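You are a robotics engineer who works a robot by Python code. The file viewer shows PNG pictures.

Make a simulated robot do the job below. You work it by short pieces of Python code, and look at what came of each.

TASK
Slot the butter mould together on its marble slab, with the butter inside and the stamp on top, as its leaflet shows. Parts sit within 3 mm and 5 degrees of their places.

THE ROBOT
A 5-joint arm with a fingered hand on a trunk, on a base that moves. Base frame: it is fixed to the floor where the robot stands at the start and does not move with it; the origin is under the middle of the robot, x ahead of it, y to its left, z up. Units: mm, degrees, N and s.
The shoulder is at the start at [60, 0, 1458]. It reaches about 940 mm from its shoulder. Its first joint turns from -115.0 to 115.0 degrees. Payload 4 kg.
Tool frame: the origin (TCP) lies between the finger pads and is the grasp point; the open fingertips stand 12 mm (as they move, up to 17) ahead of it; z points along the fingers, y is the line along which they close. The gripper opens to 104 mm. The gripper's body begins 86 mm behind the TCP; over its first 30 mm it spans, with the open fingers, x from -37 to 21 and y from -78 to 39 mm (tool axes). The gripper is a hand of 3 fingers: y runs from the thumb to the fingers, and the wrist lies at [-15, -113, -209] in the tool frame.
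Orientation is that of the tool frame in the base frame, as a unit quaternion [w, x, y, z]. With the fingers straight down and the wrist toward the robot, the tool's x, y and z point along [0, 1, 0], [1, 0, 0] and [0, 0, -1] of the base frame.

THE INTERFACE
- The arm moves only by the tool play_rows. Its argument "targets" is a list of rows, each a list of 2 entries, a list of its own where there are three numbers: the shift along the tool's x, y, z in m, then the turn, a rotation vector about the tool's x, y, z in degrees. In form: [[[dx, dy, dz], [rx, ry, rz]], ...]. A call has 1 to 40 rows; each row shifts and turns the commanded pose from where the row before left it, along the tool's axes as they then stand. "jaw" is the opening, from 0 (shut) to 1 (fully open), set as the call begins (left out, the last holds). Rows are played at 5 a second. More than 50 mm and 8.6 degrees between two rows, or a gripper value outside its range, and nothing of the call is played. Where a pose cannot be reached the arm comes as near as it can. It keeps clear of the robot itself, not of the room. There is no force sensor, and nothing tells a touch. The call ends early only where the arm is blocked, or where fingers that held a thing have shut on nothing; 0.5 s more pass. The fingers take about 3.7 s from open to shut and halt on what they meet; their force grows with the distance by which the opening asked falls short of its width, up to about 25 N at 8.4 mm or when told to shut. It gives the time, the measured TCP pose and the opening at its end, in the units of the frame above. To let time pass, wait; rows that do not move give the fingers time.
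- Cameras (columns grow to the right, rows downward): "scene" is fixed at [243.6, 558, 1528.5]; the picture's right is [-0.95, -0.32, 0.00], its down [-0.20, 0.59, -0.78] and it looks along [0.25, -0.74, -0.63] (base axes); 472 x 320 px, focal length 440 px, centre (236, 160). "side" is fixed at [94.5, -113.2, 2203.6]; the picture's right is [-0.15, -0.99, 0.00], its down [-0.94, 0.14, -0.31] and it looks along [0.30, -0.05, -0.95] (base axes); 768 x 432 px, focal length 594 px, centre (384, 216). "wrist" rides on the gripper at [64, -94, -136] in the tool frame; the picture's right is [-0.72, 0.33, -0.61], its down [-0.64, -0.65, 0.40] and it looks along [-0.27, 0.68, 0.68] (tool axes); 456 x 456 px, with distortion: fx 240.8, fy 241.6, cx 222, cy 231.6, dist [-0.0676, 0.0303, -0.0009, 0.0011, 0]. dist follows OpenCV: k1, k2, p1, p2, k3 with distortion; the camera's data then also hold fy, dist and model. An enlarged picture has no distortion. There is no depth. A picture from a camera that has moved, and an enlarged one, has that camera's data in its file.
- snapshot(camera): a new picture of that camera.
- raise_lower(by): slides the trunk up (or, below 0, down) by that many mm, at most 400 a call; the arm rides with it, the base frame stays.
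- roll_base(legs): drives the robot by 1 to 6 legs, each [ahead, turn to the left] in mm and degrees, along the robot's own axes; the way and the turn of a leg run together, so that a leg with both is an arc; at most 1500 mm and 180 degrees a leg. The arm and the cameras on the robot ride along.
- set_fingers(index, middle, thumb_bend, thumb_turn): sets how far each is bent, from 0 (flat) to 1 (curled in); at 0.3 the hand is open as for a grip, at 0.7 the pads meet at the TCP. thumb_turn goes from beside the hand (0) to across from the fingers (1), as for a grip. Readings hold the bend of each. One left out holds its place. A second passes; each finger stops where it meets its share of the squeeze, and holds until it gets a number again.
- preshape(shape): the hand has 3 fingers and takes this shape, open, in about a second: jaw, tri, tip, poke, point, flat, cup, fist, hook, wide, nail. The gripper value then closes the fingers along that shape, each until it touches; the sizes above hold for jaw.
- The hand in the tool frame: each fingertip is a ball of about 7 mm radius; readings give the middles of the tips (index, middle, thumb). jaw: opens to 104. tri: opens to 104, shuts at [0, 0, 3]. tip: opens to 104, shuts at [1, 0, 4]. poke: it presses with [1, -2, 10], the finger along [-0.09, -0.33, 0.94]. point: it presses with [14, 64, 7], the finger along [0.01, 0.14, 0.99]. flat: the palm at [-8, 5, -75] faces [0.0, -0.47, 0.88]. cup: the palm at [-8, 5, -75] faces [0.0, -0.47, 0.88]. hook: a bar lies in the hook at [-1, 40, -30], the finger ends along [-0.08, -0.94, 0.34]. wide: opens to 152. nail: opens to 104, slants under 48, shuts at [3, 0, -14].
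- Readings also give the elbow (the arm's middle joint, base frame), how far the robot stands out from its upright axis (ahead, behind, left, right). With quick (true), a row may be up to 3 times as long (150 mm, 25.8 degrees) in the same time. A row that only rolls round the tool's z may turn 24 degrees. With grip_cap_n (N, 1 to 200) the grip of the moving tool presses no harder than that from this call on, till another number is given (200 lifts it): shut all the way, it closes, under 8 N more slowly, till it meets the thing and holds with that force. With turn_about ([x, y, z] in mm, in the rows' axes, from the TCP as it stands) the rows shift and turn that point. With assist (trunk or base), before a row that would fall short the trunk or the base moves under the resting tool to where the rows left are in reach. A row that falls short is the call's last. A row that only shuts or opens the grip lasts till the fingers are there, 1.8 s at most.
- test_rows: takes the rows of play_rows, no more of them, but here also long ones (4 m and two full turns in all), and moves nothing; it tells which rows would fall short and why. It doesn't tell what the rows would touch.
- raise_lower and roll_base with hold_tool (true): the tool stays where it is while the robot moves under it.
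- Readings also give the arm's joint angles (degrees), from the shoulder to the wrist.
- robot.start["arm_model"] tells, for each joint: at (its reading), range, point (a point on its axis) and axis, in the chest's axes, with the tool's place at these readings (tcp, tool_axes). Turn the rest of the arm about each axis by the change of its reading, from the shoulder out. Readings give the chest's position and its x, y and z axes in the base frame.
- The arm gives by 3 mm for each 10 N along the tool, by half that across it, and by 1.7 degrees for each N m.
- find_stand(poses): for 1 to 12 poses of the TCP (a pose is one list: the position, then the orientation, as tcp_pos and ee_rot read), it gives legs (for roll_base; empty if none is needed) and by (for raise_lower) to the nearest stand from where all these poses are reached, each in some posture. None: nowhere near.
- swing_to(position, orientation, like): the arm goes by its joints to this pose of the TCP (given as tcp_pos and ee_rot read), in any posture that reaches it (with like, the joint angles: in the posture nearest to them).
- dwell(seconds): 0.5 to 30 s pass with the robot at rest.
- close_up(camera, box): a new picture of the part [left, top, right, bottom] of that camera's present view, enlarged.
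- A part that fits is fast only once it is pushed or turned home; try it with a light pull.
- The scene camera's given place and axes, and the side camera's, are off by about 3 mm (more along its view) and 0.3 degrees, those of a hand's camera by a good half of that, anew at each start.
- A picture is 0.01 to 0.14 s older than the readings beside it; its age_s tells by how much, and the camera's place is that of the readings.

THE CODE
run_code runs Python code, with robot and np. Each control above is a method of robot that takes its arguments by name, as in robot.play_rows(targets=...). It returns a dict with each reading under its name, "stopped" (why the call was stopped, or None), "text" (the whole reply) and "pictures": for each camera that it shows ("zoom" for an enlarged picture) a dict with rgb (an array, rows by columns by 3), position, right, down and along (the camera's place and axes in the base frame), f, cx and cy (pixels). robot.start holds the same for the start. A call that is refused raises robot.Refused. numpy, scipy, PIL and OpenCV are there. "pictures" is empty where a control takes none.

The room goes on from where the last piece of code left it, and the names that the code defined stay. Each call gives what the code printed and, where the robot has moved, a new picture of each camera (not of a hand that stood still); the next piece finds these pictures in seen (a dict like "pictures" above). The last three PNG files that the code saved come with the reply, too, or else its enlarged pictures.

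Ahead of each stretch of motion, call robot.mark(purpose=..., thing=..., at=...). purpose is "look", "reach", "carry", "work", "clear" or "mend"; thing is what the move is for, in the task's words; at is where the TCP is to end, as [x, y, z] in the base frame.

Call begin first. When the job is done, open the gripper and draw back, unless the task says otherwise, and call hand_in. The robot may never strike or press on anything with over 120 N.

Request:
begin()

```text
The code runs in /workdir/runs/start0.
clock: 0.0
tcp_pos: [297.6, -139.5, 1019.3]
ee_rot: [-0.002, 0.884, 0.468, 0.002]
grip_width: 103.5
shape: jaw
bend: [0.3, 0.3, 0.3, 0.97]
fingertips: [[6.9, 57.8, 3.4], [-10.8, 58.3, 4.0], [-0.1, -59.2, 1.7]]
joint angles: [33.8, 69.5, 0.0, 145.0, 0.0, -71.5, 0.5]
elbow: [335.2, -184.7, 1541.4]
trunk travel left (down, up): [-971.0, 19.0]
robot x, y, heading: [0.1, 2.7, 0.1]
stands out: [419.0, 286.0, 326.0, 326.0]
chest position: [-0.5, -0.6, 1458.4]
chest axes: [[1.0, 0.0, 0.0], [0.0, 1.0, 0.0], [0.0, 0.0, 1.0]]
at 0 s; pictures: scene, wrist, side
```

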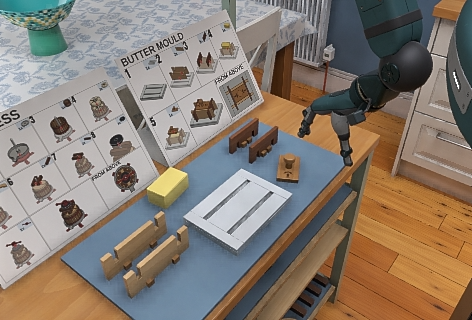

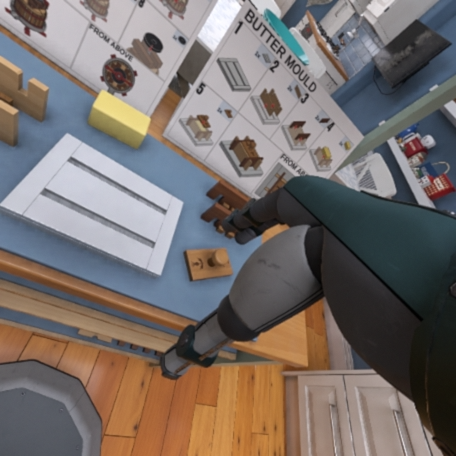

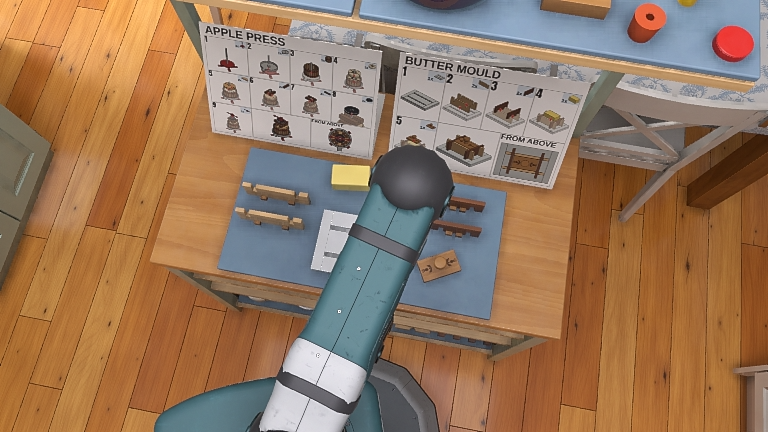

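```python
from PIL import Image
import json
def save(p,name):
    Image.fromarray(p['rgb']).save(name)
print({k:(v if k not in('pictures',) else None) for k,v in robot.start.items()})
for c,p in robot.start['pictures'].items():
    print(c,{k:v for k,v in p.items() if k!='rgb'})
r=robot.close_up(camera='side',box=[385,45,595,195]); save(r['pictures']['zoom'],'a.png'); print(r['text'], r['pictures']['zoom']['rgb'].shape)
r=robot.close_up(camera='scene',box=[110,10,270,170]); save(r['pictures']['zoom'],'b.png')
r=robot.close_up(camera='scene',box=[80,110,320,310]); save(r['pictures']['zoom'],'c.png')
```

```text
{'stopped': None, 'text': 'clock: 0.0\ntcp_pos: [297.6, -139.5, 1019.3]\nee_rot: [-0.002, 0.884, 0.468, 0.002]\ngrip_width: 103.5\nshape: jaw\nbend: [0.3, 0.3, 0.3, 0.97]\nfingertips: [[6.9, 57.8, 3.4], [-10.8, 58.3, 4.0], [-0.1, -59.2, 1.7]]\njoint angles: [33.8, 69.5, 0.0, 145.0, 0.0, -71.5, 0.5]\nelbow: [335.2, -184.7, 1541.4]\ntrunk travel left (down, up): [-971.0, 19.0]\nrobot x, y, heading: [0.1, 2.7, 0.1]\nstands out: [419.0, 286.0, 326.0, 326.0]\nchest position: [-0.5, -0.6, 1458.4]\nchest axes: [[1.0, 0.0, 0.0], [0.0, 1.0, 0.0], [0.0, 0.0, 1.0]]', 'clock': 0.0, 'tcp_pos': [297.6, -139.5, 1019.3], 'ee_rot': [-0.002, 0.884, 0.468, 0.002], 'grip_width': 103.5, 'shape': 'jaw', 'bend': [0.3, 0.3, 0.3, 0.97], 'fingertips': [[6.9, 57.8, 3.4], [-10.8, 58.3, 4.0], [-0.1, -59.2, 1.7]], 'joint angles': [33.8, 69.5, 0.0, 145.0, 0.0, -71.5, 0.5], 'elbow': [335.2, -184.7, 1541.4], 'trunk travel left (down, up)': [-971.0, 19.0], 'robot x, y, heading': [0.1, 2.7, 0.1], 'stands out': [419.0, 286.0, 326.0, 326.0], 'chest position': [-0.5, -0.6, 1458.4], 'chest axes': [[1.0, 0.0, 0.0], [0.0, 1.0, 0.0], [0.0, 0.0, 1.0]], 'pictures': None, 'arm_model': {'at': [33.81, 69.48, 0.0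, 144.99, 0.0, -71.46, 0.47], 'range': [[-112.0, 112.0], [-18.0, 155.0], [0.0, 0.0], [2.0, 147.0], [0.0, 0.0], [-115.0, 115.0], [-172.0, 172.0]], 'point': [[60.0, 0.0, -99.9], [60.0, 0.0, 0.1], [139.2, -53.1, 35.8], [334.9, -184.2, 84.0], [307.2, -165.6, -30.7], [193.8, -89.6, -229.5], [228.8, -113.1, -285.4]], 'axis': [[0.0, 0.0, -1.0], [0.5565, 0.8308, 0.0], [0.0, 0.0, 0.0], [0.5565, 0.8308, 0.0], [0.0, 0.0, 0.0], [0.5565, 0.8308, 0.0], [0.5, -0.3349, -0.7987]], 'slides': [False, False, False, False, False, False, False], 'tcp': [296.7, -140.0, -438.7], 'tool_axes': [[0.5619, 0.8272, 0.0049], [0.8272, -0.5619, -0.0001], [0.0027, 0.0041, -1.0]]}}
scene {'position': array([ 243.6,  558. , 1528.5]), 'right': array([-0.9467, -0.322 ,  0.    ]), 'down': array([-0.2017,  0.5929, -0.7796]), 'along': array([ 0.251 , -0.738 , -0.6263]), 'f': 439.6, 'cx': 236.0, 'cy': 160.0, 'age_s': 0.128}
wrist {'position': array([ 254.9,  -33.7, 1155.4]), 'right': array([-0.1363, -0.7814,  0.6089]), 'down': array([-0.8988, -0.1609, -0.4077]), 'along': array([ 0.4166, -0.6029, -0.6804]), 'f': 240.8, 'cx': 222.0, 'cy': 231.6, 'fy': 241.6, 'dist': array([-0.0676,  0.0303, -0.0009,  0.0011,  0.    ]), 'model': 'radial', 'age_s': 0.137}
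side {'position': array([  94.5, -113.2, 2203.6]), 'right': array([-0.1505, -0.9886,  0.    ]), 'down': array([-0.9413,  0.1433, -0.3056]), 'along': array([ 0.3021, -0.046 , -0.9522]), 'f': 593.5, 'cx': 384.0, 'cy': 216.0, 'age_s': 0.119}
2.88 times; it has an f, cx and cy of its own (432, 768, 3)
at 0 s; pictures: a.png, b.png, c.png
```

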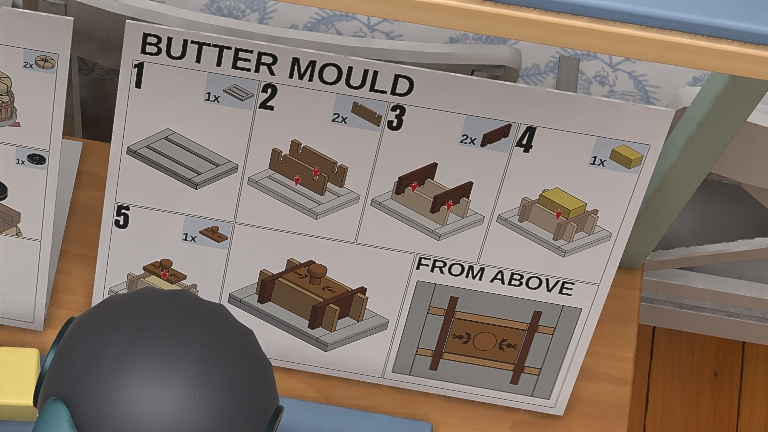

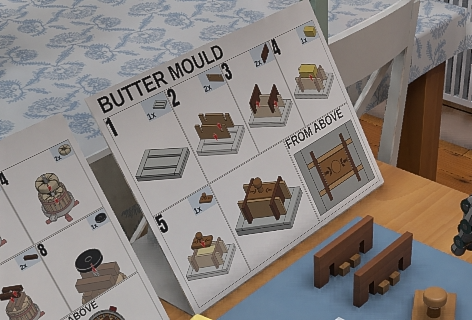

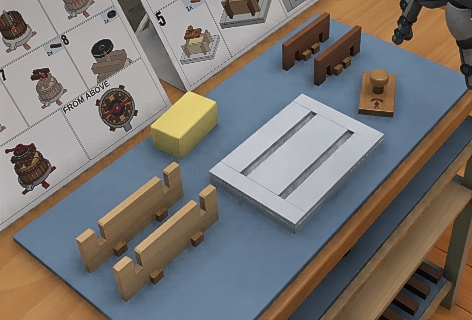

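```python
Z={}
def zoom(cam,box,name,scale=None):
    r=robot.close_up(camera=cam,box=box); p=r['pictures']['zoom']; Z[name]=p
    im=Image.fromarray(p['rgb'])
    if scale: im=im.resize((im.width*scale,im.height*scale),Image.BICUBIC)
    im.save(name+'.png'); print(name,r['text'],{k:v for k,v in p.items() if k!='rgb'})
    return p
zoom('side',[430,120,558,192],'l1',2)
zoom('side',[440,70,568,142],'l2',2)
zoom('side',[390,70,518,142],'l3',2)
```

```text
l1 6.00 times; it has an f, cx and cy of its own {'position': array([  94.5, -113.2, 2203.6]), 'right': array([-0.1505, -0.9886,  0.    ]), 'down': array([-0.9413,  0.1433, -0.3056]), 'along': array([ 0.3021, -0.046 , -0.9522]), 'f': 3560.7, 'cx': -276.0, 'cy': 576.0, 'age_s': 0.119}
l2 6.00 times; it has an f, cx and cy of its own {'position': array([  94.5, -113.2, 2203.6]), 'right': array([-0.1505, -0.9886,  0.    ]), 'down': array([-0.9413,  0.1433, -0.3056]), 'along': array([ 0.3021, -0.046 , -0.9522]), 'f': 3560.7, 'cx': -336.0, 'cy': 876.0, 'age_s': 0.119}
l3 6.00 times; it has an f, cx and cy of its own {'position': array([  94.5, -113.2, 2203.6]), 'right': array([-0.1505, -0.9886,  0.    ]), 'down': array([-0.9413,  0.1433, -0.3056]), 'along': array([ 0.3021, -0.046 , -0.9522]), 'f': 3560.7, 'cx': -36.0, 'cy': 876.0, 'age_s': 0.119}
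at 0 s; pictures: l1.png, l2.png, l3.png
```

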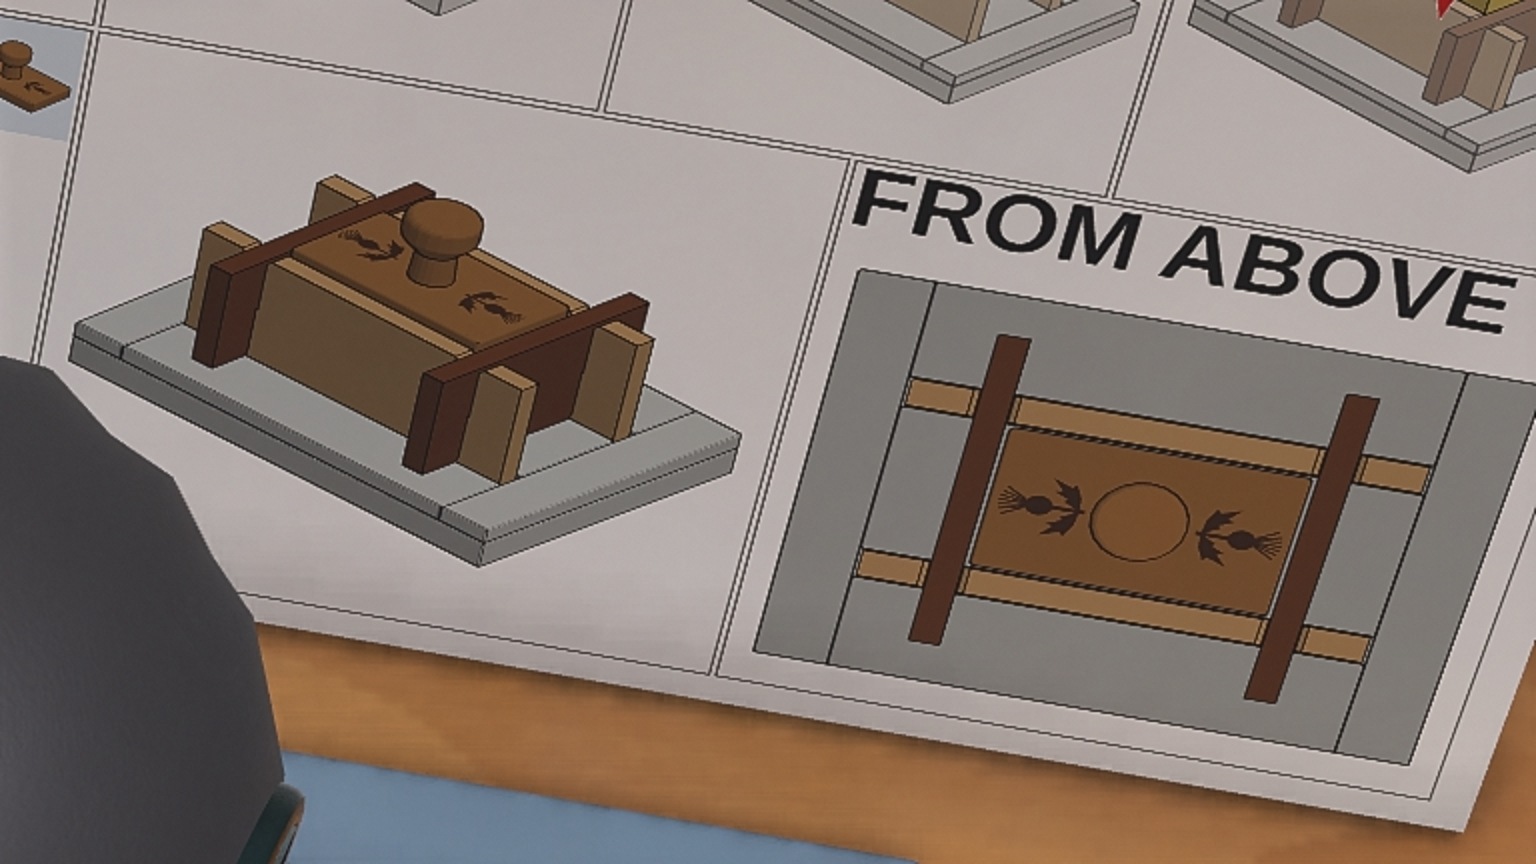

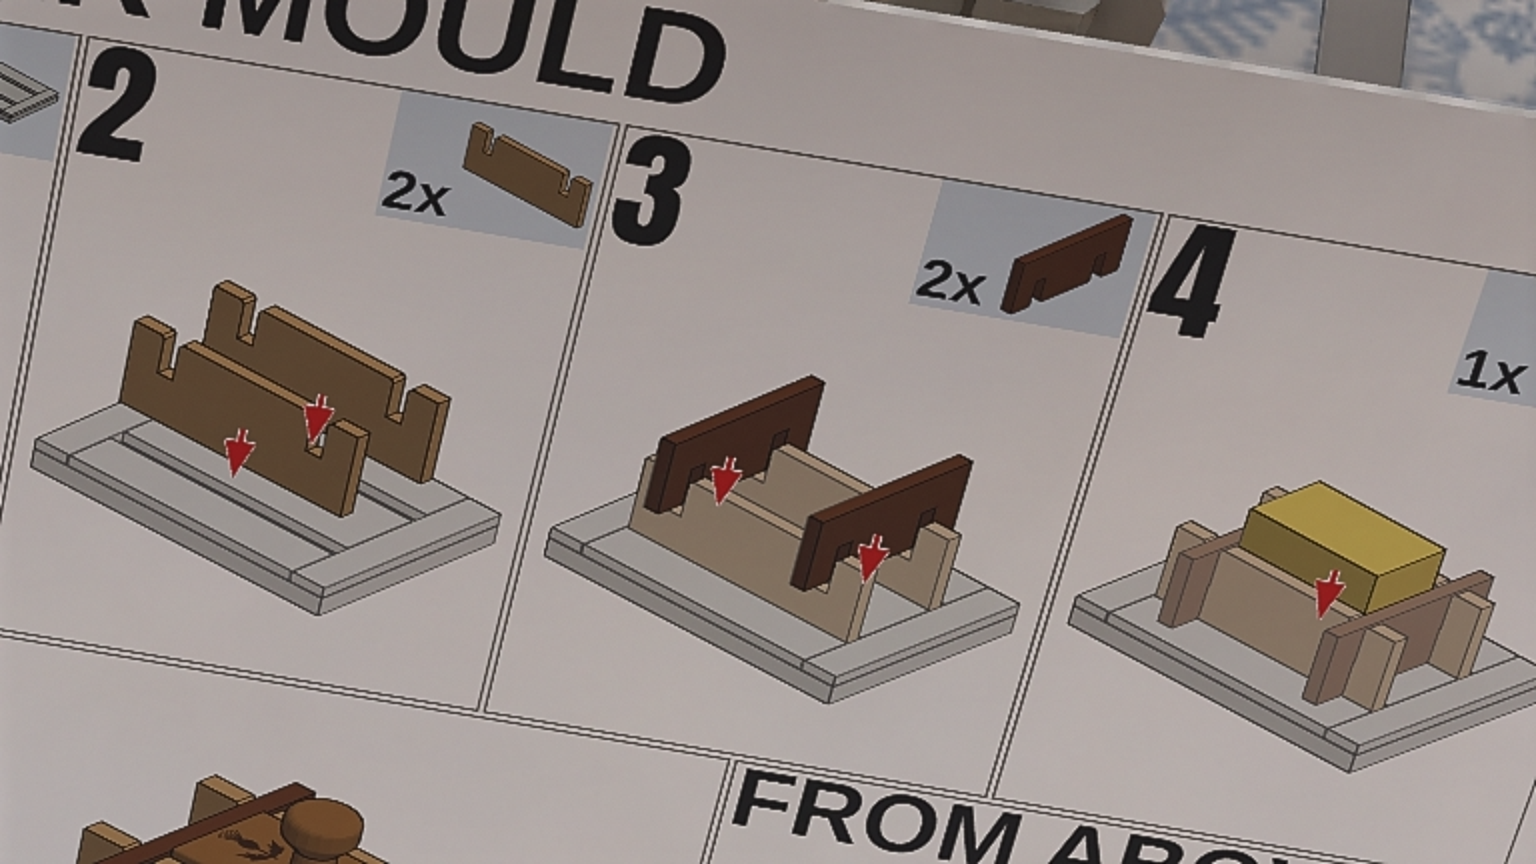

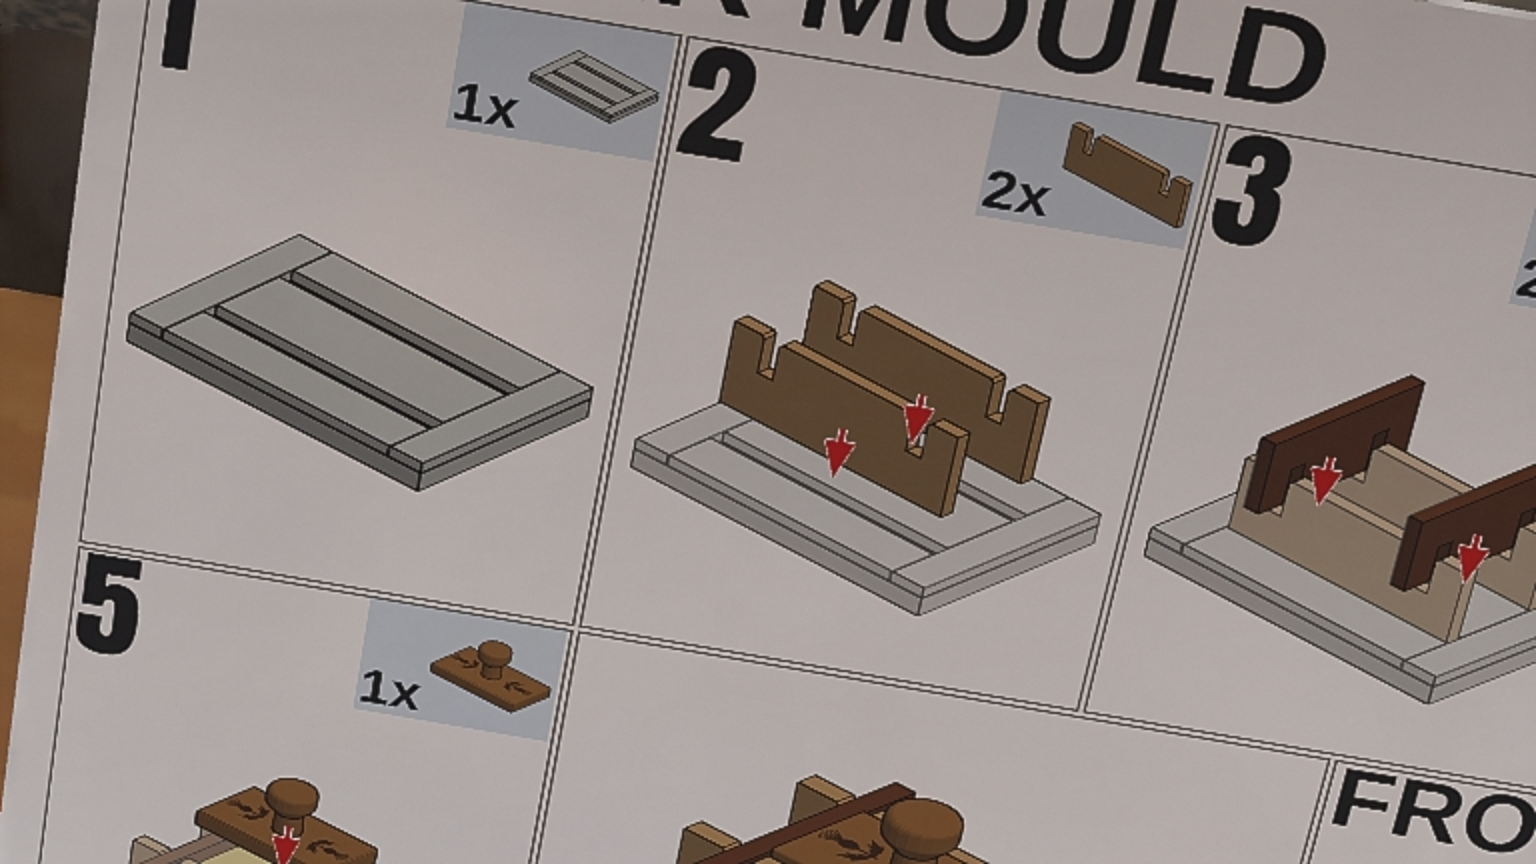

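```python
zoom('scene',[92,205,200,300],'s_long',2)
zoom('scene',[175,160,300,260],'s_slab',2)
zoom('scene',[220,110,310,190],'s_dark',2)
```

```text
s_long 3.37 times; it has an f, cx and cy of its own {'position': array([ 243.6,  558. , 1528.5]), 'right': array([-0.9467, -0.322 ,  0.    ]), 'down': array([-0.2017,  0.5929, -0.7796]), 'along': array([ 0.251 , -0.738 , -0.6263]), 'f': 1480.7, 'cx': 539.2, 'cy': -151.6, 'age_s': 0.128}
s_slab 3.20 times; it has an f, cx and cy of its own {'position': array([ 243.6,  558. , 1528.5]), 'right': array([-0.9467, -0.322 ,  0.    ]), 'down': array([-0.2017,  0.5929, -0.7796]), 'along': array([ 0.251 , -0.738 , -0.6263]), 'f': 1406.7, 'cx': 231.2, 'cy': 0.0, 'age_s': 0.128}
s_dark 4.00 times; it has an f, cx and cy of its own {'position': array([ 243.6,  558. , 1528.5]), 'right': array([-0.9467, -0.322 ,  0.    ]), 'down': array([-0.2017,  0.5929, -0.7796]), 'along': array([ 0.251 , -0.738 , -0.6263]), 'f': 1758.4, 'cx': 120.0, 'cy': 200.0, 'age_s': 0.128}
at 0 s; pictures: s_long.png, s_slab.png, s_dark.png
```

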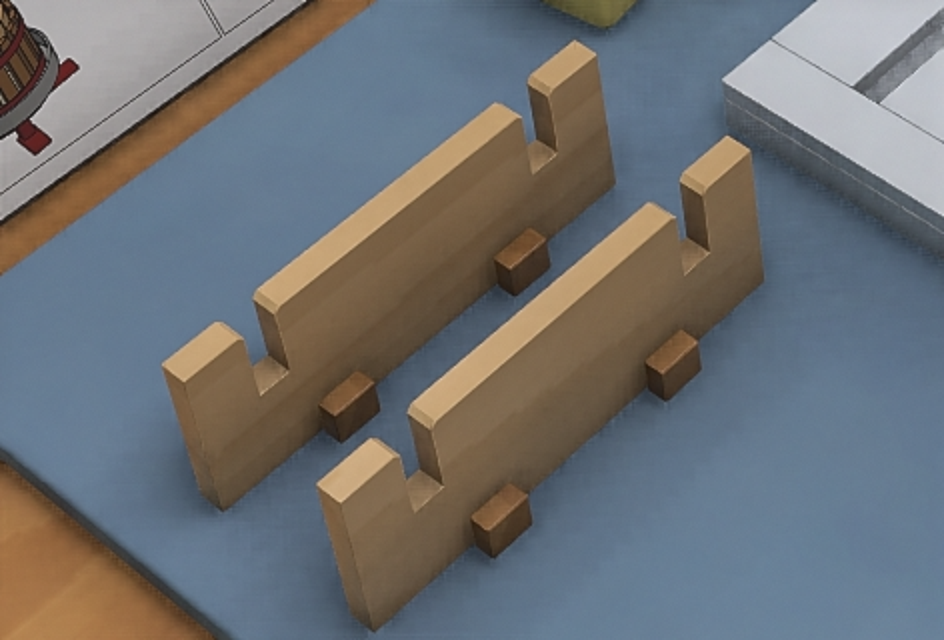

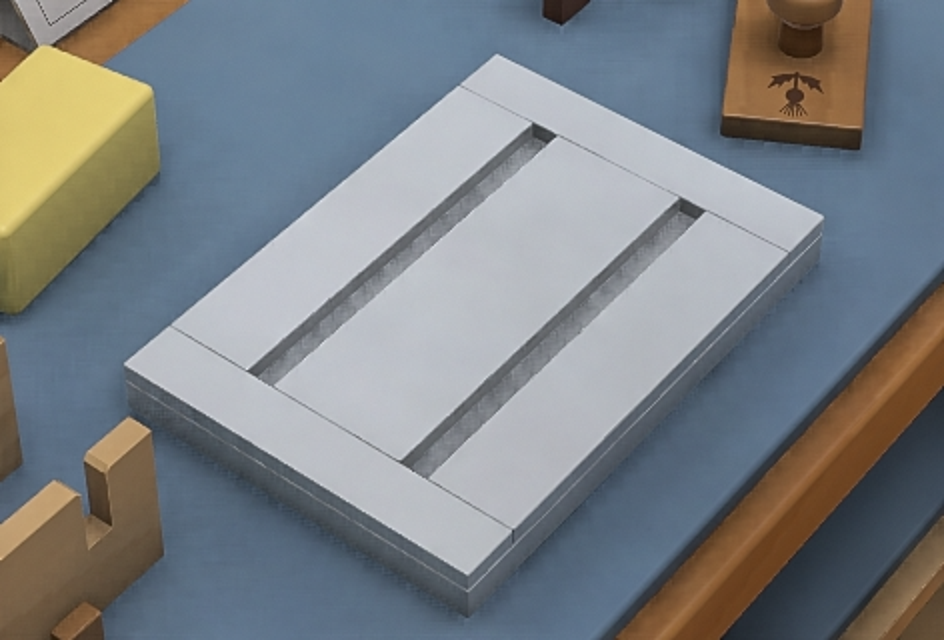

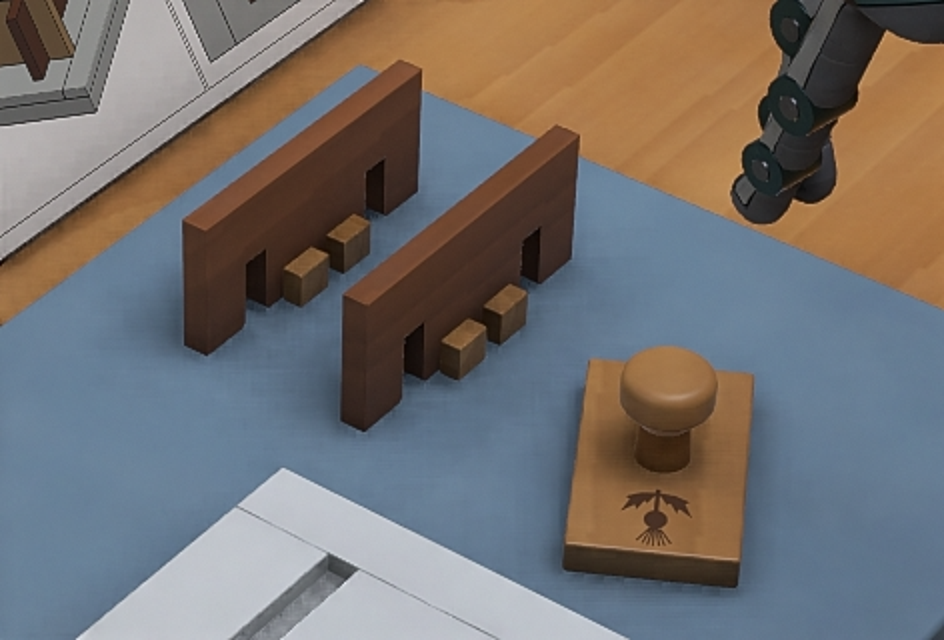

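```python
zoom('side',[210,170,338,242],'t_long',2)
zoom('side',[270,155,400,280],'t_slab',2)
zoom('side',[390,190,520,290],'t_dark',2)
```

```text
t_long 6.00 times; it has an f, cx and cy of its own {'position': array([  94.5, -113.2, 2203.6]), 'right': array([-0.1505, -0.9886,  0.    ]), 'down': array([-0.9413,  0.1433, -0.3056]), 'along': array([ 0.3021, -0.046 , -0.9522]), 'f': 3560.7, 'cx': 1044.0, 'cy': 276.0, 'age_s': 0.119}
t_slab 3.46 times; it has an f, cx and cy of its own {'position': array([  94.5, -113.2, 2203.6]), 'right': array([-0.1505, -0.9886,  0.    ]), 'down': array([-0.9413,  0.1433, -0.3056]), 'along': array([ 0.3021, -0.046 , -0.9522]), 'f': 2051.0, 'cx': 553.3, 'cy': 210.8, 'age_s': 0.119}
t_dark 4.32 times; it has an f, cx and cy of its own {'position': array([  94.5, -113.2, 2203.6]), 'right': array([-0.1505, -0.9886,  0.    ]), 'down': array([-0.9413,  0.1433, -0.3056]), 'along': array([ 0.3021, -0.046 , -0.9522]), 'f': 2563.7, 'cx': 77.3, 'cy': 112.3, 'age_s': 0.119}
at 0 s; pictures: t_long.png, t_slab.png, t_dark.png
```

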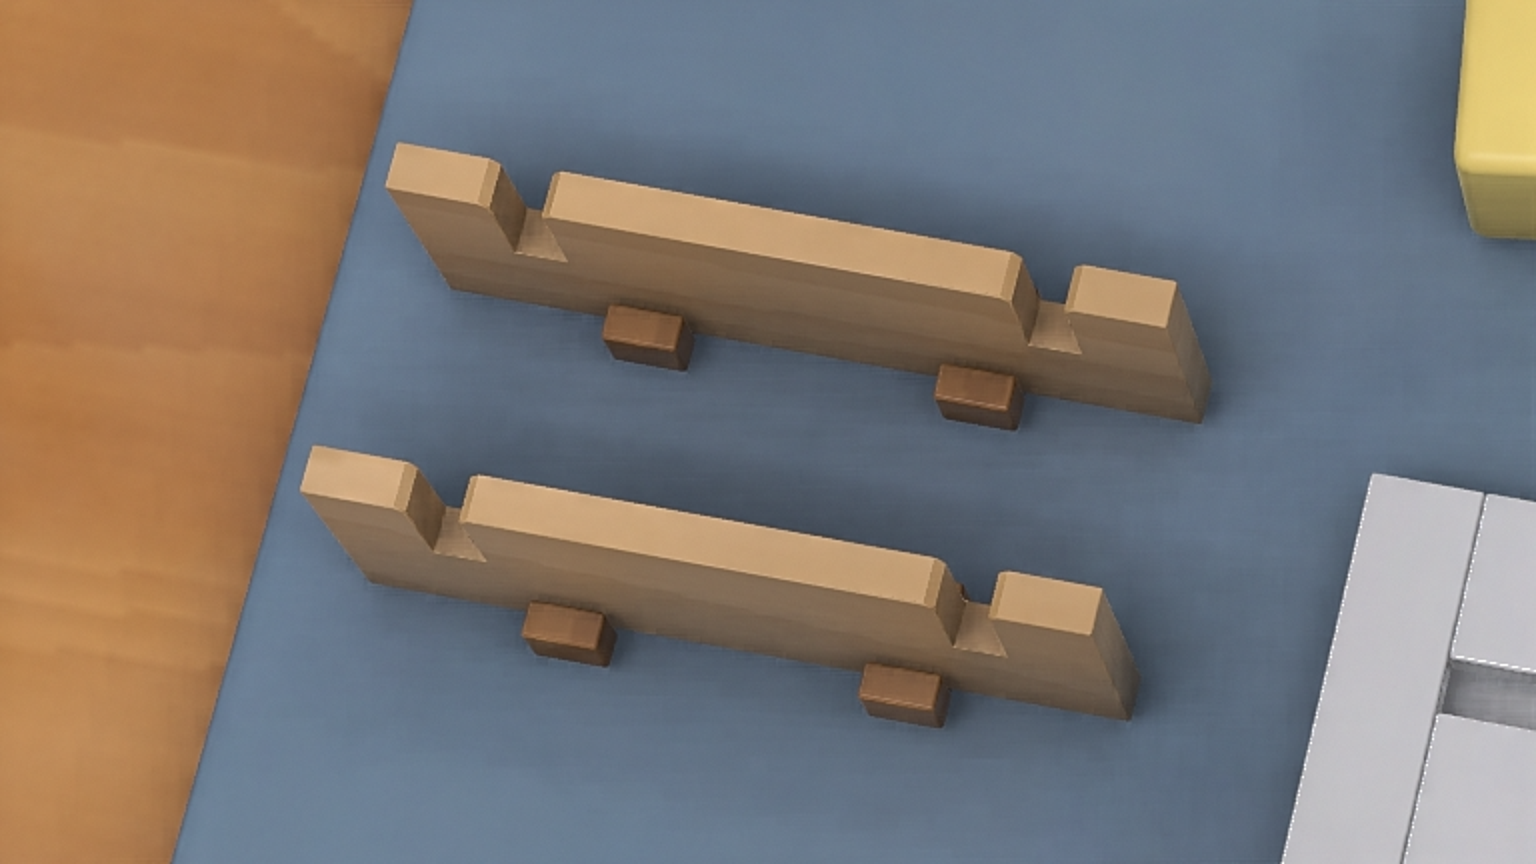

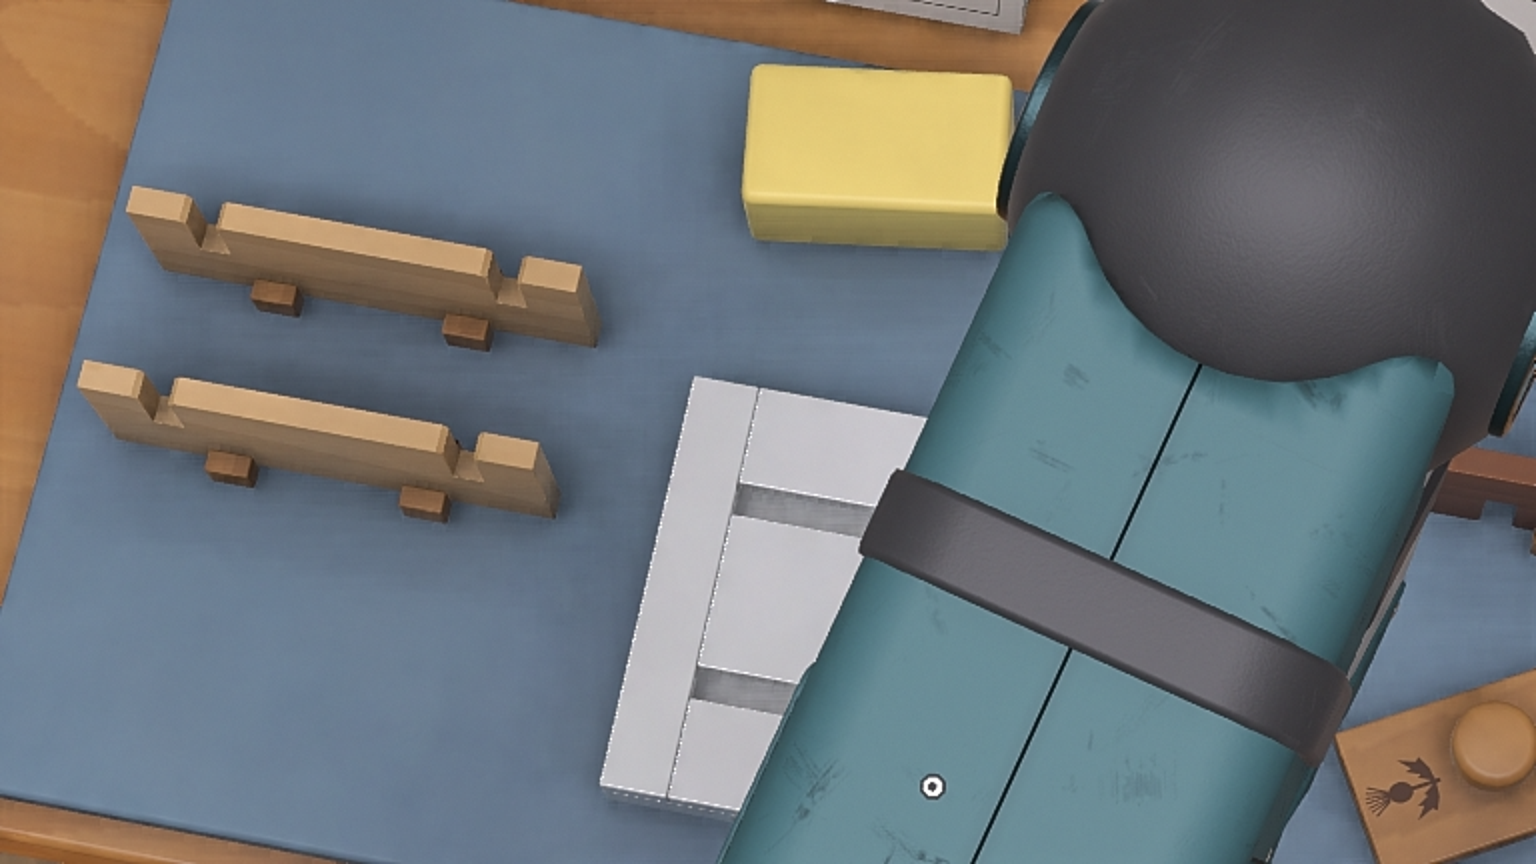

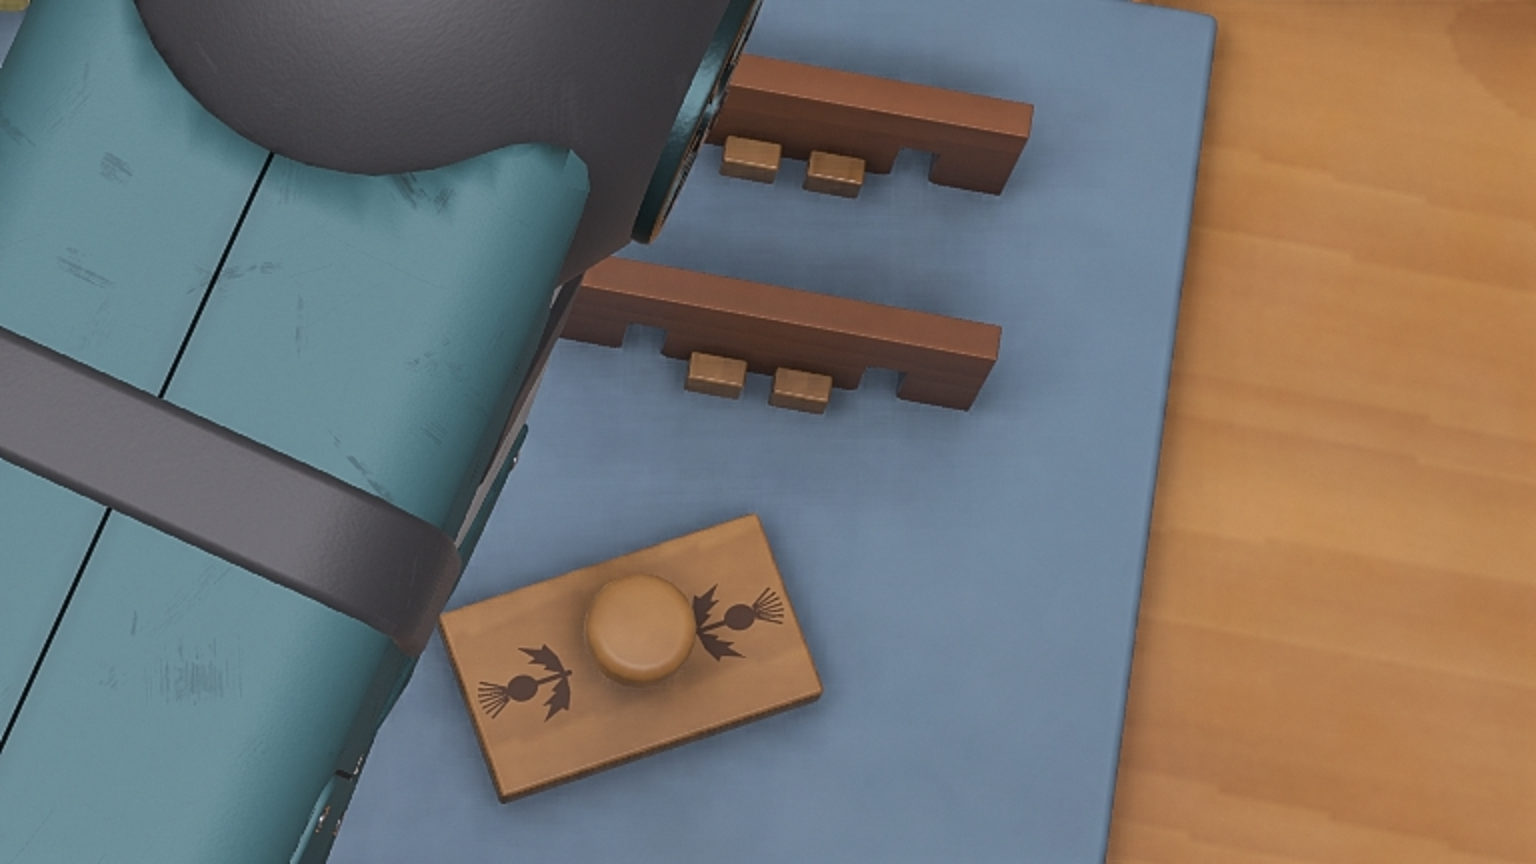

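```python
import cv2
from scipy.spatial.transform import Rotation as Rot
from scipy.optimize import least_squares
np.set_printoptions(precision=2,suppress=True,linewidth=150)
def ray(p,u,v,s=1):
    u=u/s;v=v/s
    if p.get('dist') is not None:
        K=np.array([[p['f'],0,p['cx']],[0,p.get('fy',p['f']),p['cy']],[0,0,1]])
        x,y=cv2.undistortPoints(np.array([[[u,v]]],float),K,np.array(p['dist'])).ravel()
    else:
        x=(u-p['cx'])/p['f'];y=(v-p['cy'])/p.get('fy',p['f'])
    d=p['right']*x+p['down']*y+p['along']
    return np.array(p['position'],float),d/np.linalg.norm(d)
def tri(*rays):
    A=np.zeros((3,3));b=np.zeros(3)
    for o,d in rays:
        M=np.eye(3)-np.outer(d,d);A+=M;b+=M@o
    X=np.linalg.solve(A,b)
    return X,[float(np.round(np.linalg.norm(np.cross(X-o,d)),2)) for o,d in rays]
def onz(r,z):
    o,d=r;return o+d*(z-o[2])/d[2]
def proj(p,X,s=1):
    X=np.atleast_2d(X)-p['position']
    z=X@p['along'];x=X@p['right']/z;y=X@p['down']/z
    if p.get('dist') is not None:
        k1,k2,p1,p2,k3=p['dist'];r2=x*x+y*y;f=1+k1*r2+k2*r2**2+k3*r2**3
        x,y=x*f+2*p1*x*y+p2*(r2+2*x*x),y*f+p1*(r2+2*y*y)+2*p2*x*y
    return np.c_[p['cx']+p['f']*x,p['cy']+p.get('fy',p['f'])*y]*s
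pairs={'A':[((163,364),(397,143)),((184,382),(386,187)),((576,40),(1176,281)),((596,54),(1166,327)),((222,511),(451,289)),((615,184),(1201,424))],
'B':[((317,485),(313,446)),((339,503),(301,490)),((730,136),(1102,588)),((750,150),(1091,634)),((373,631),(370,581)),((764,280),(1129,720))]}
for k,l in pairs.items():
    for a,b in l: print(k,*tri(ray(Z['s_long'],*a,2),ray(Z['t_long'],*b,2)))
for a,b in [((124,365),(695,377)),((469,577),(600,785)),((247,370),(738,483)),((274,386),(731,514)),((400,461),(698,666)),((428,479),(690,698))]:
    print('slab',*tri(ray(Z['s_slab'],*a,2),ray(Z['t_slab'],*b,2)))
for a,b in [((401,59),(1033,105)),((421,68),(1031,137)),((557,125),(1001,327)),((579,135),(998,360)),((573,258),(968,410)),((418,190),(1001,195)),((589,359),(755,514)),((754,374),(822,688)),((564,543),(440,615)),((740,560),(503,794))]:
    print('dark',*tri(ray(Z['s_dark'],*a,2),ray(Z['t_dark'],*b,2)))
zoom('wrist',[0,110,200,310],'w0_slab',2)
zoom('wrist',[160,165,280,295],'w0_dark',2)
zoom('wrist',[0,30,160,190],'w0_butter',2)
```

```text
A [652.69 144.02 870.98] [0.54, 0.54]
A [644.06 147.11 870.31] [0.39, 0.39]
A [600.59  -6.71 870.14] [0.3, 0.3]
A [591.81  -3.55 869.71] [0.11, 0.11]
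A [643.92 147.08 811.64] [0.1, 0.1]
A [591.67  -3.46 810.5 ] [0.14, 0.14]
B [591.58 165.6  870.75] [0.28, 0.28]
B [583.01 168.7  870.61] [0.1, 0.1]
B [538.95  14.81 870.26] [0.35, 0.35]
B [530.46  18.05 870.17] [0.18, 0.18]
B [582.69 168.55 812.25] [0.05, 0.05]
B [530.2   18.16 811.36] [0.12, 0.12]
slab [568.15 -38.5  831.25] [0.08, 0.08]
slab [427.14  11.18 831.87] [0.24, 0.24]
slab [526.89 -48.71 832.49] [0.27, 0.27]
slab [515.81 -44.93 832.37] [0.0, 0.0]
slab [463.75 -26.96 832.38] [0.42, 0.42]
slab [452.78 -22.87 832.06] [0.22, 0.22]
dark [ 518.6  -423.89  861.03] [0.36, 0.36]
dark [ 510.24 -421.61  860.32] [0.86, 0.86]
dark [ 457.23 -402.3   860.92] [0.59, 0.59]
dark [ 448.63 -399.75  860.28] [0.9, 0.9]
dark [ 448.07 -399.16  809.96] [0.27, 0.27]
dark [ 509.79 -421.27  809.45] [0.6, 0.6]
dark [ 425.41 -332.4   820.89] [0.91, 0.91]
dark [ 373.31 -341.34  821.52] [0.31, 0.31]
dark [ 409.98 -240.91  821.35] [0.8, 0.8]
dark [ 357.47 -249.46  822.32] [0.55, 0.55]
w0_slab 2.18 times; it has an f, cx and cy of its own {'position': array([ 254.9,  -33.7, 1155.4]), 'right': array([-0.14, -0.78,  0.61]), 'down': array([-0.9 , -0.16, -0.41]), 'along': array([ 0.42, -0.6 , -0.68]), 'f': 524.1, 'cx': 503.9, 'cy': 275.9, 'age_s': 0.137}
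w0_dark 3.48 times; it has an f, cx and cy of its own {'position': array([ 254.9,  -33.7, 1155.4]), 'right': array([-0.14, -0.78,  0.61]), 'down': array([-0.9 , -0.16, -0.41]), 'along': array([ 0.42, -0.6 , -0.68]), 'f': 838.9, 'cx': 235.3, 'cy': 233.3, 'age_s': 0.137}
w0_butter 2.70 times; it has an f, cx and cy of its own {'position': array([ 254.9,  -33.7, 1155.4]), 'right': array([-0.14, -0.78,  0.61]), 'down': array([-0.9 , -0.16, -0.41]), 'along': array([ 0.42, -0.6 , -0.68]), 'f': 650.4, 'cx': 624.5, 'cy': 565.8, 'age_s': 0.137}
at 0 s; pictures: w0_slab.png, w0_dark.png, w0_butter.png
```

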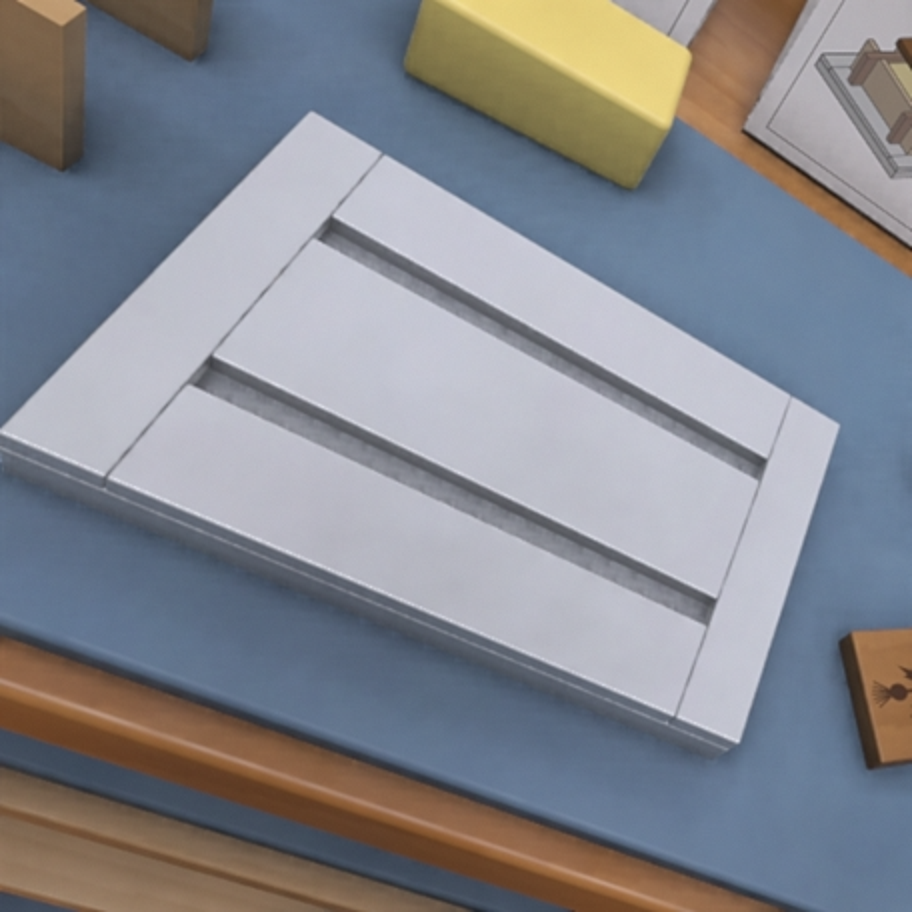

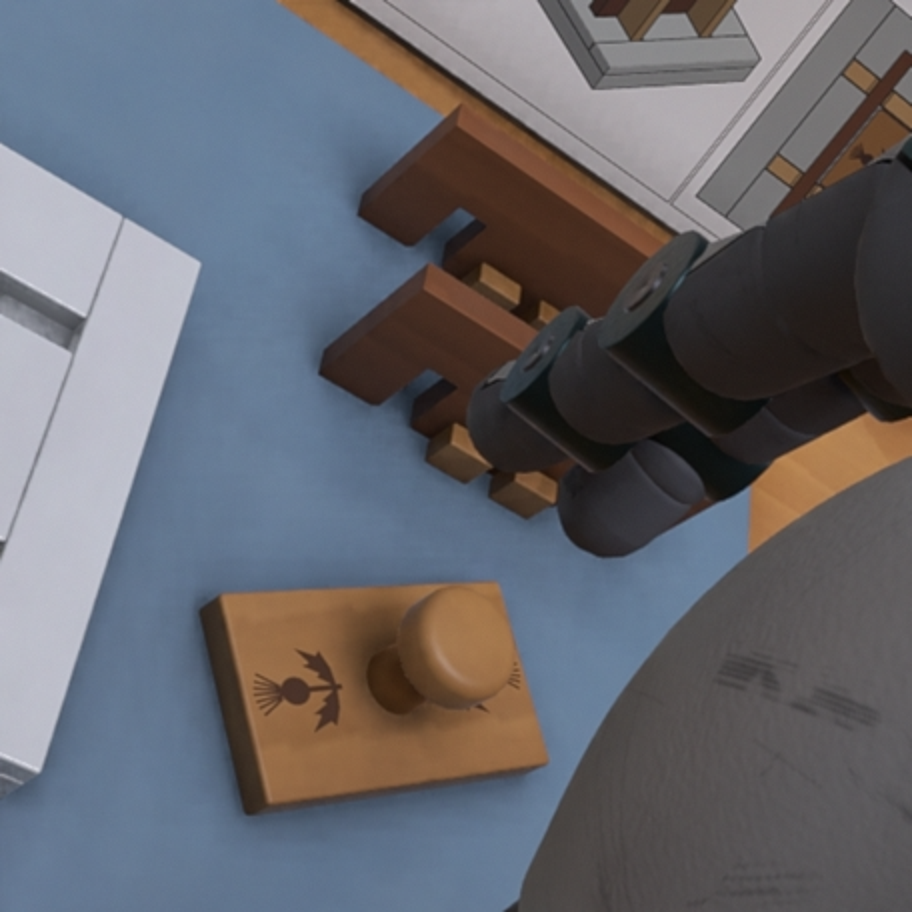

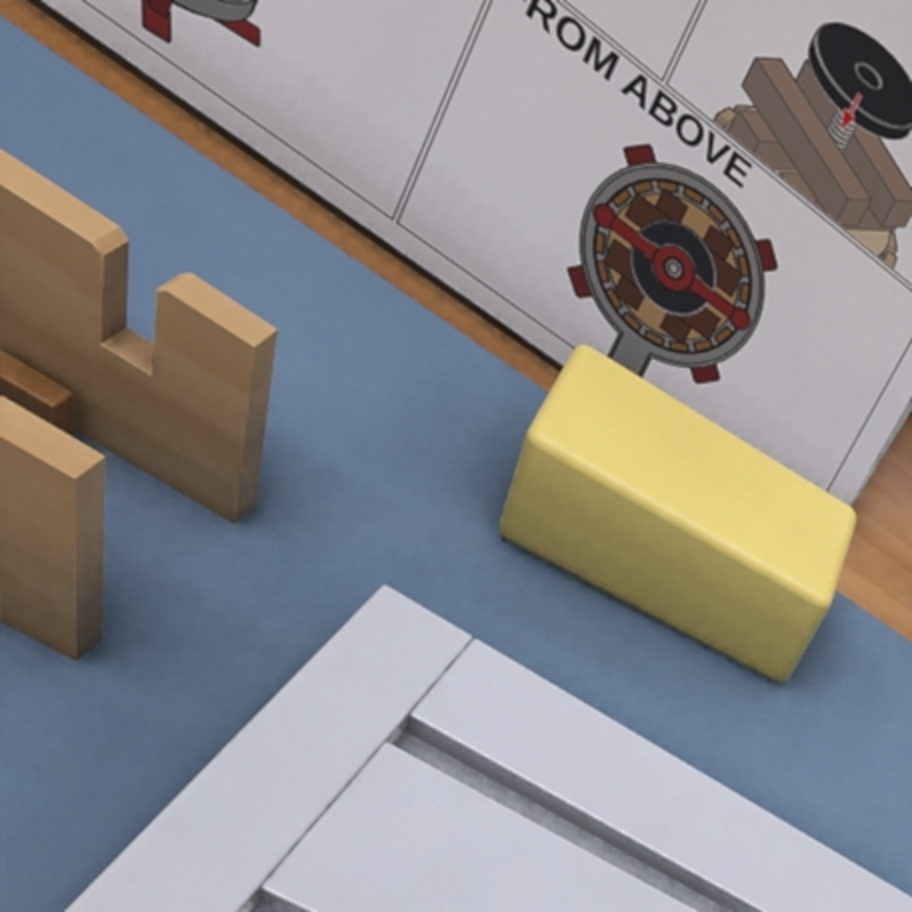

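```python
S0=robot.start['pictures']
th=np.radians(-19.2); nv=np.array([np.cos(th),np.sin(th),0]); tv=np.array([-np.sin(th),np.cos(th),0]); zv=np.array([0,0,1.])
TB=np.c_[nv,tv,zv]
def nt(X): return np.asarray(X)@TB
def xyz(q): return np.asarray(q,float)@TB.T
for name,(u,v),z in [('table FL',(151,262),808),('table FR',(560,339),808),('leg FL',(238,307),0),('leg FR',(494,360),0),('cab R top',(735,369),850),('cab R floor',(748,430),0),('green L',(53,146),0),('green L2',(0,252),0),('chair leg',(622,221),0),('dining leg',(693,205),0),('base',(438,410),250),('base',(400,363),250),('base',(375,359),250)]:
    print(name,nt(onz(ray(S0['side'],u,v),z)),onz(ray(S0['side'],u,v),z))
for name,(u,v),z in [('cab corner floor',(393,175),0),('cab floor 2',(470,200),0),('leg',(335,305),0),('table FR',(380,135),808),('wall',(300,85),0),('wall',(400,120),0)]:
    print(name,nt(onz(ray(S0['scene'],u,v),z)))
print(nt(S0['scene']['position']),nt(S0['side']['position']))
zoom('scene',[280,40,440,175],'hand0',2)
zoom('side',[130,240,560,432],'robot0',2)
Image.fromarray(S0['wrist']['rgb']).resize((1140,1140),Image.BICUBIC).save('w0.png')
```

```text
table FL [349.61 536.76 808.  ] [506.69 391.93 808.  ]
table FR [ 347.3  -449.26  808.  ] [ 180.24 -538.49  808.  ]
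leg FL [373.25 521.99   0.  ] [524.16 370.21   0.  ]
leg FR [ 356.68 -437.76    0.  ] [ 192.88 -530.71    0.  ]
cab R top [ 346.17 -824.75  850.  ] [  55.68 -892.71  850.  ]
cab R floor [  282.31 -1340.8      0.  ] [ -174.34 -1359.06     0.  ]
green L [ 869.15 1426.85    0.  ] [1290.05 1061.65    0.  ]
green L2 [ 410.79 1471.01    0.  ] [ 871.71 1254.1     0.  ]
chair leg [ 971.   -860.06    0.  ] [  634.15 -1131.55     0.  ]
dining leg [ 1088.07 -1129.75     0.  ] [  656.01 -1424.74     0.  ]
base [ 147.08 -243.86  250.  ] [  58.7  -278.66  250.  ]
base [ 266.18 -101.96  250.  ] [ 217.85 -183.82  250.  ]
base [263.8  -20.91 250.  ] [ 242.25 -106.5   250.  ]
cab corner floor [  479.9  -1306.43     0.  ]
cab floor 2 [  101.65 -1359.54     0.  ]
leg [ 349.5  -414.05    0.  ]
table FR [ 347.99 -437.93  808.  ]
wall [ 1381.29 -1835.26     0.  ]
wall [  654.2  -1839.44     0.  ]
[  46.54  607.07 1528.5 ] [ 126.47  -75.83 2203.6 ]
hand0 2.37 times; it has an f, cx and cy of its own {'position': array([ 243.6,  558. , 1528.5]), 'right': array([-0.95, -0.32,  0.  ]), 'down': array([-0.2 ,  0.59, -0.78]), 'along': array([ 0.25, -0.74, -0.63]), 'f': 1042.0, 'cx': -57.9, 'cy': 284.4, 'age_s': 0.128}
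robot0 1.79 times; it has an f, cx and cy of its own {'position': array([  94.5, -113.2, 2203.6]), 'right': array([-0.15, -0.99,  0.  ]), 'down': array([-0.94,  0.14, -0.31]), 'along': array([ 0.3 , -0.05, -0.95]), 'f': 1059.9, 'cx': 453.7, 'cy': 46.2, 'age_s': 0.119}
at 0 s; pictures: hand0.png, robot0.png, w0.png
```

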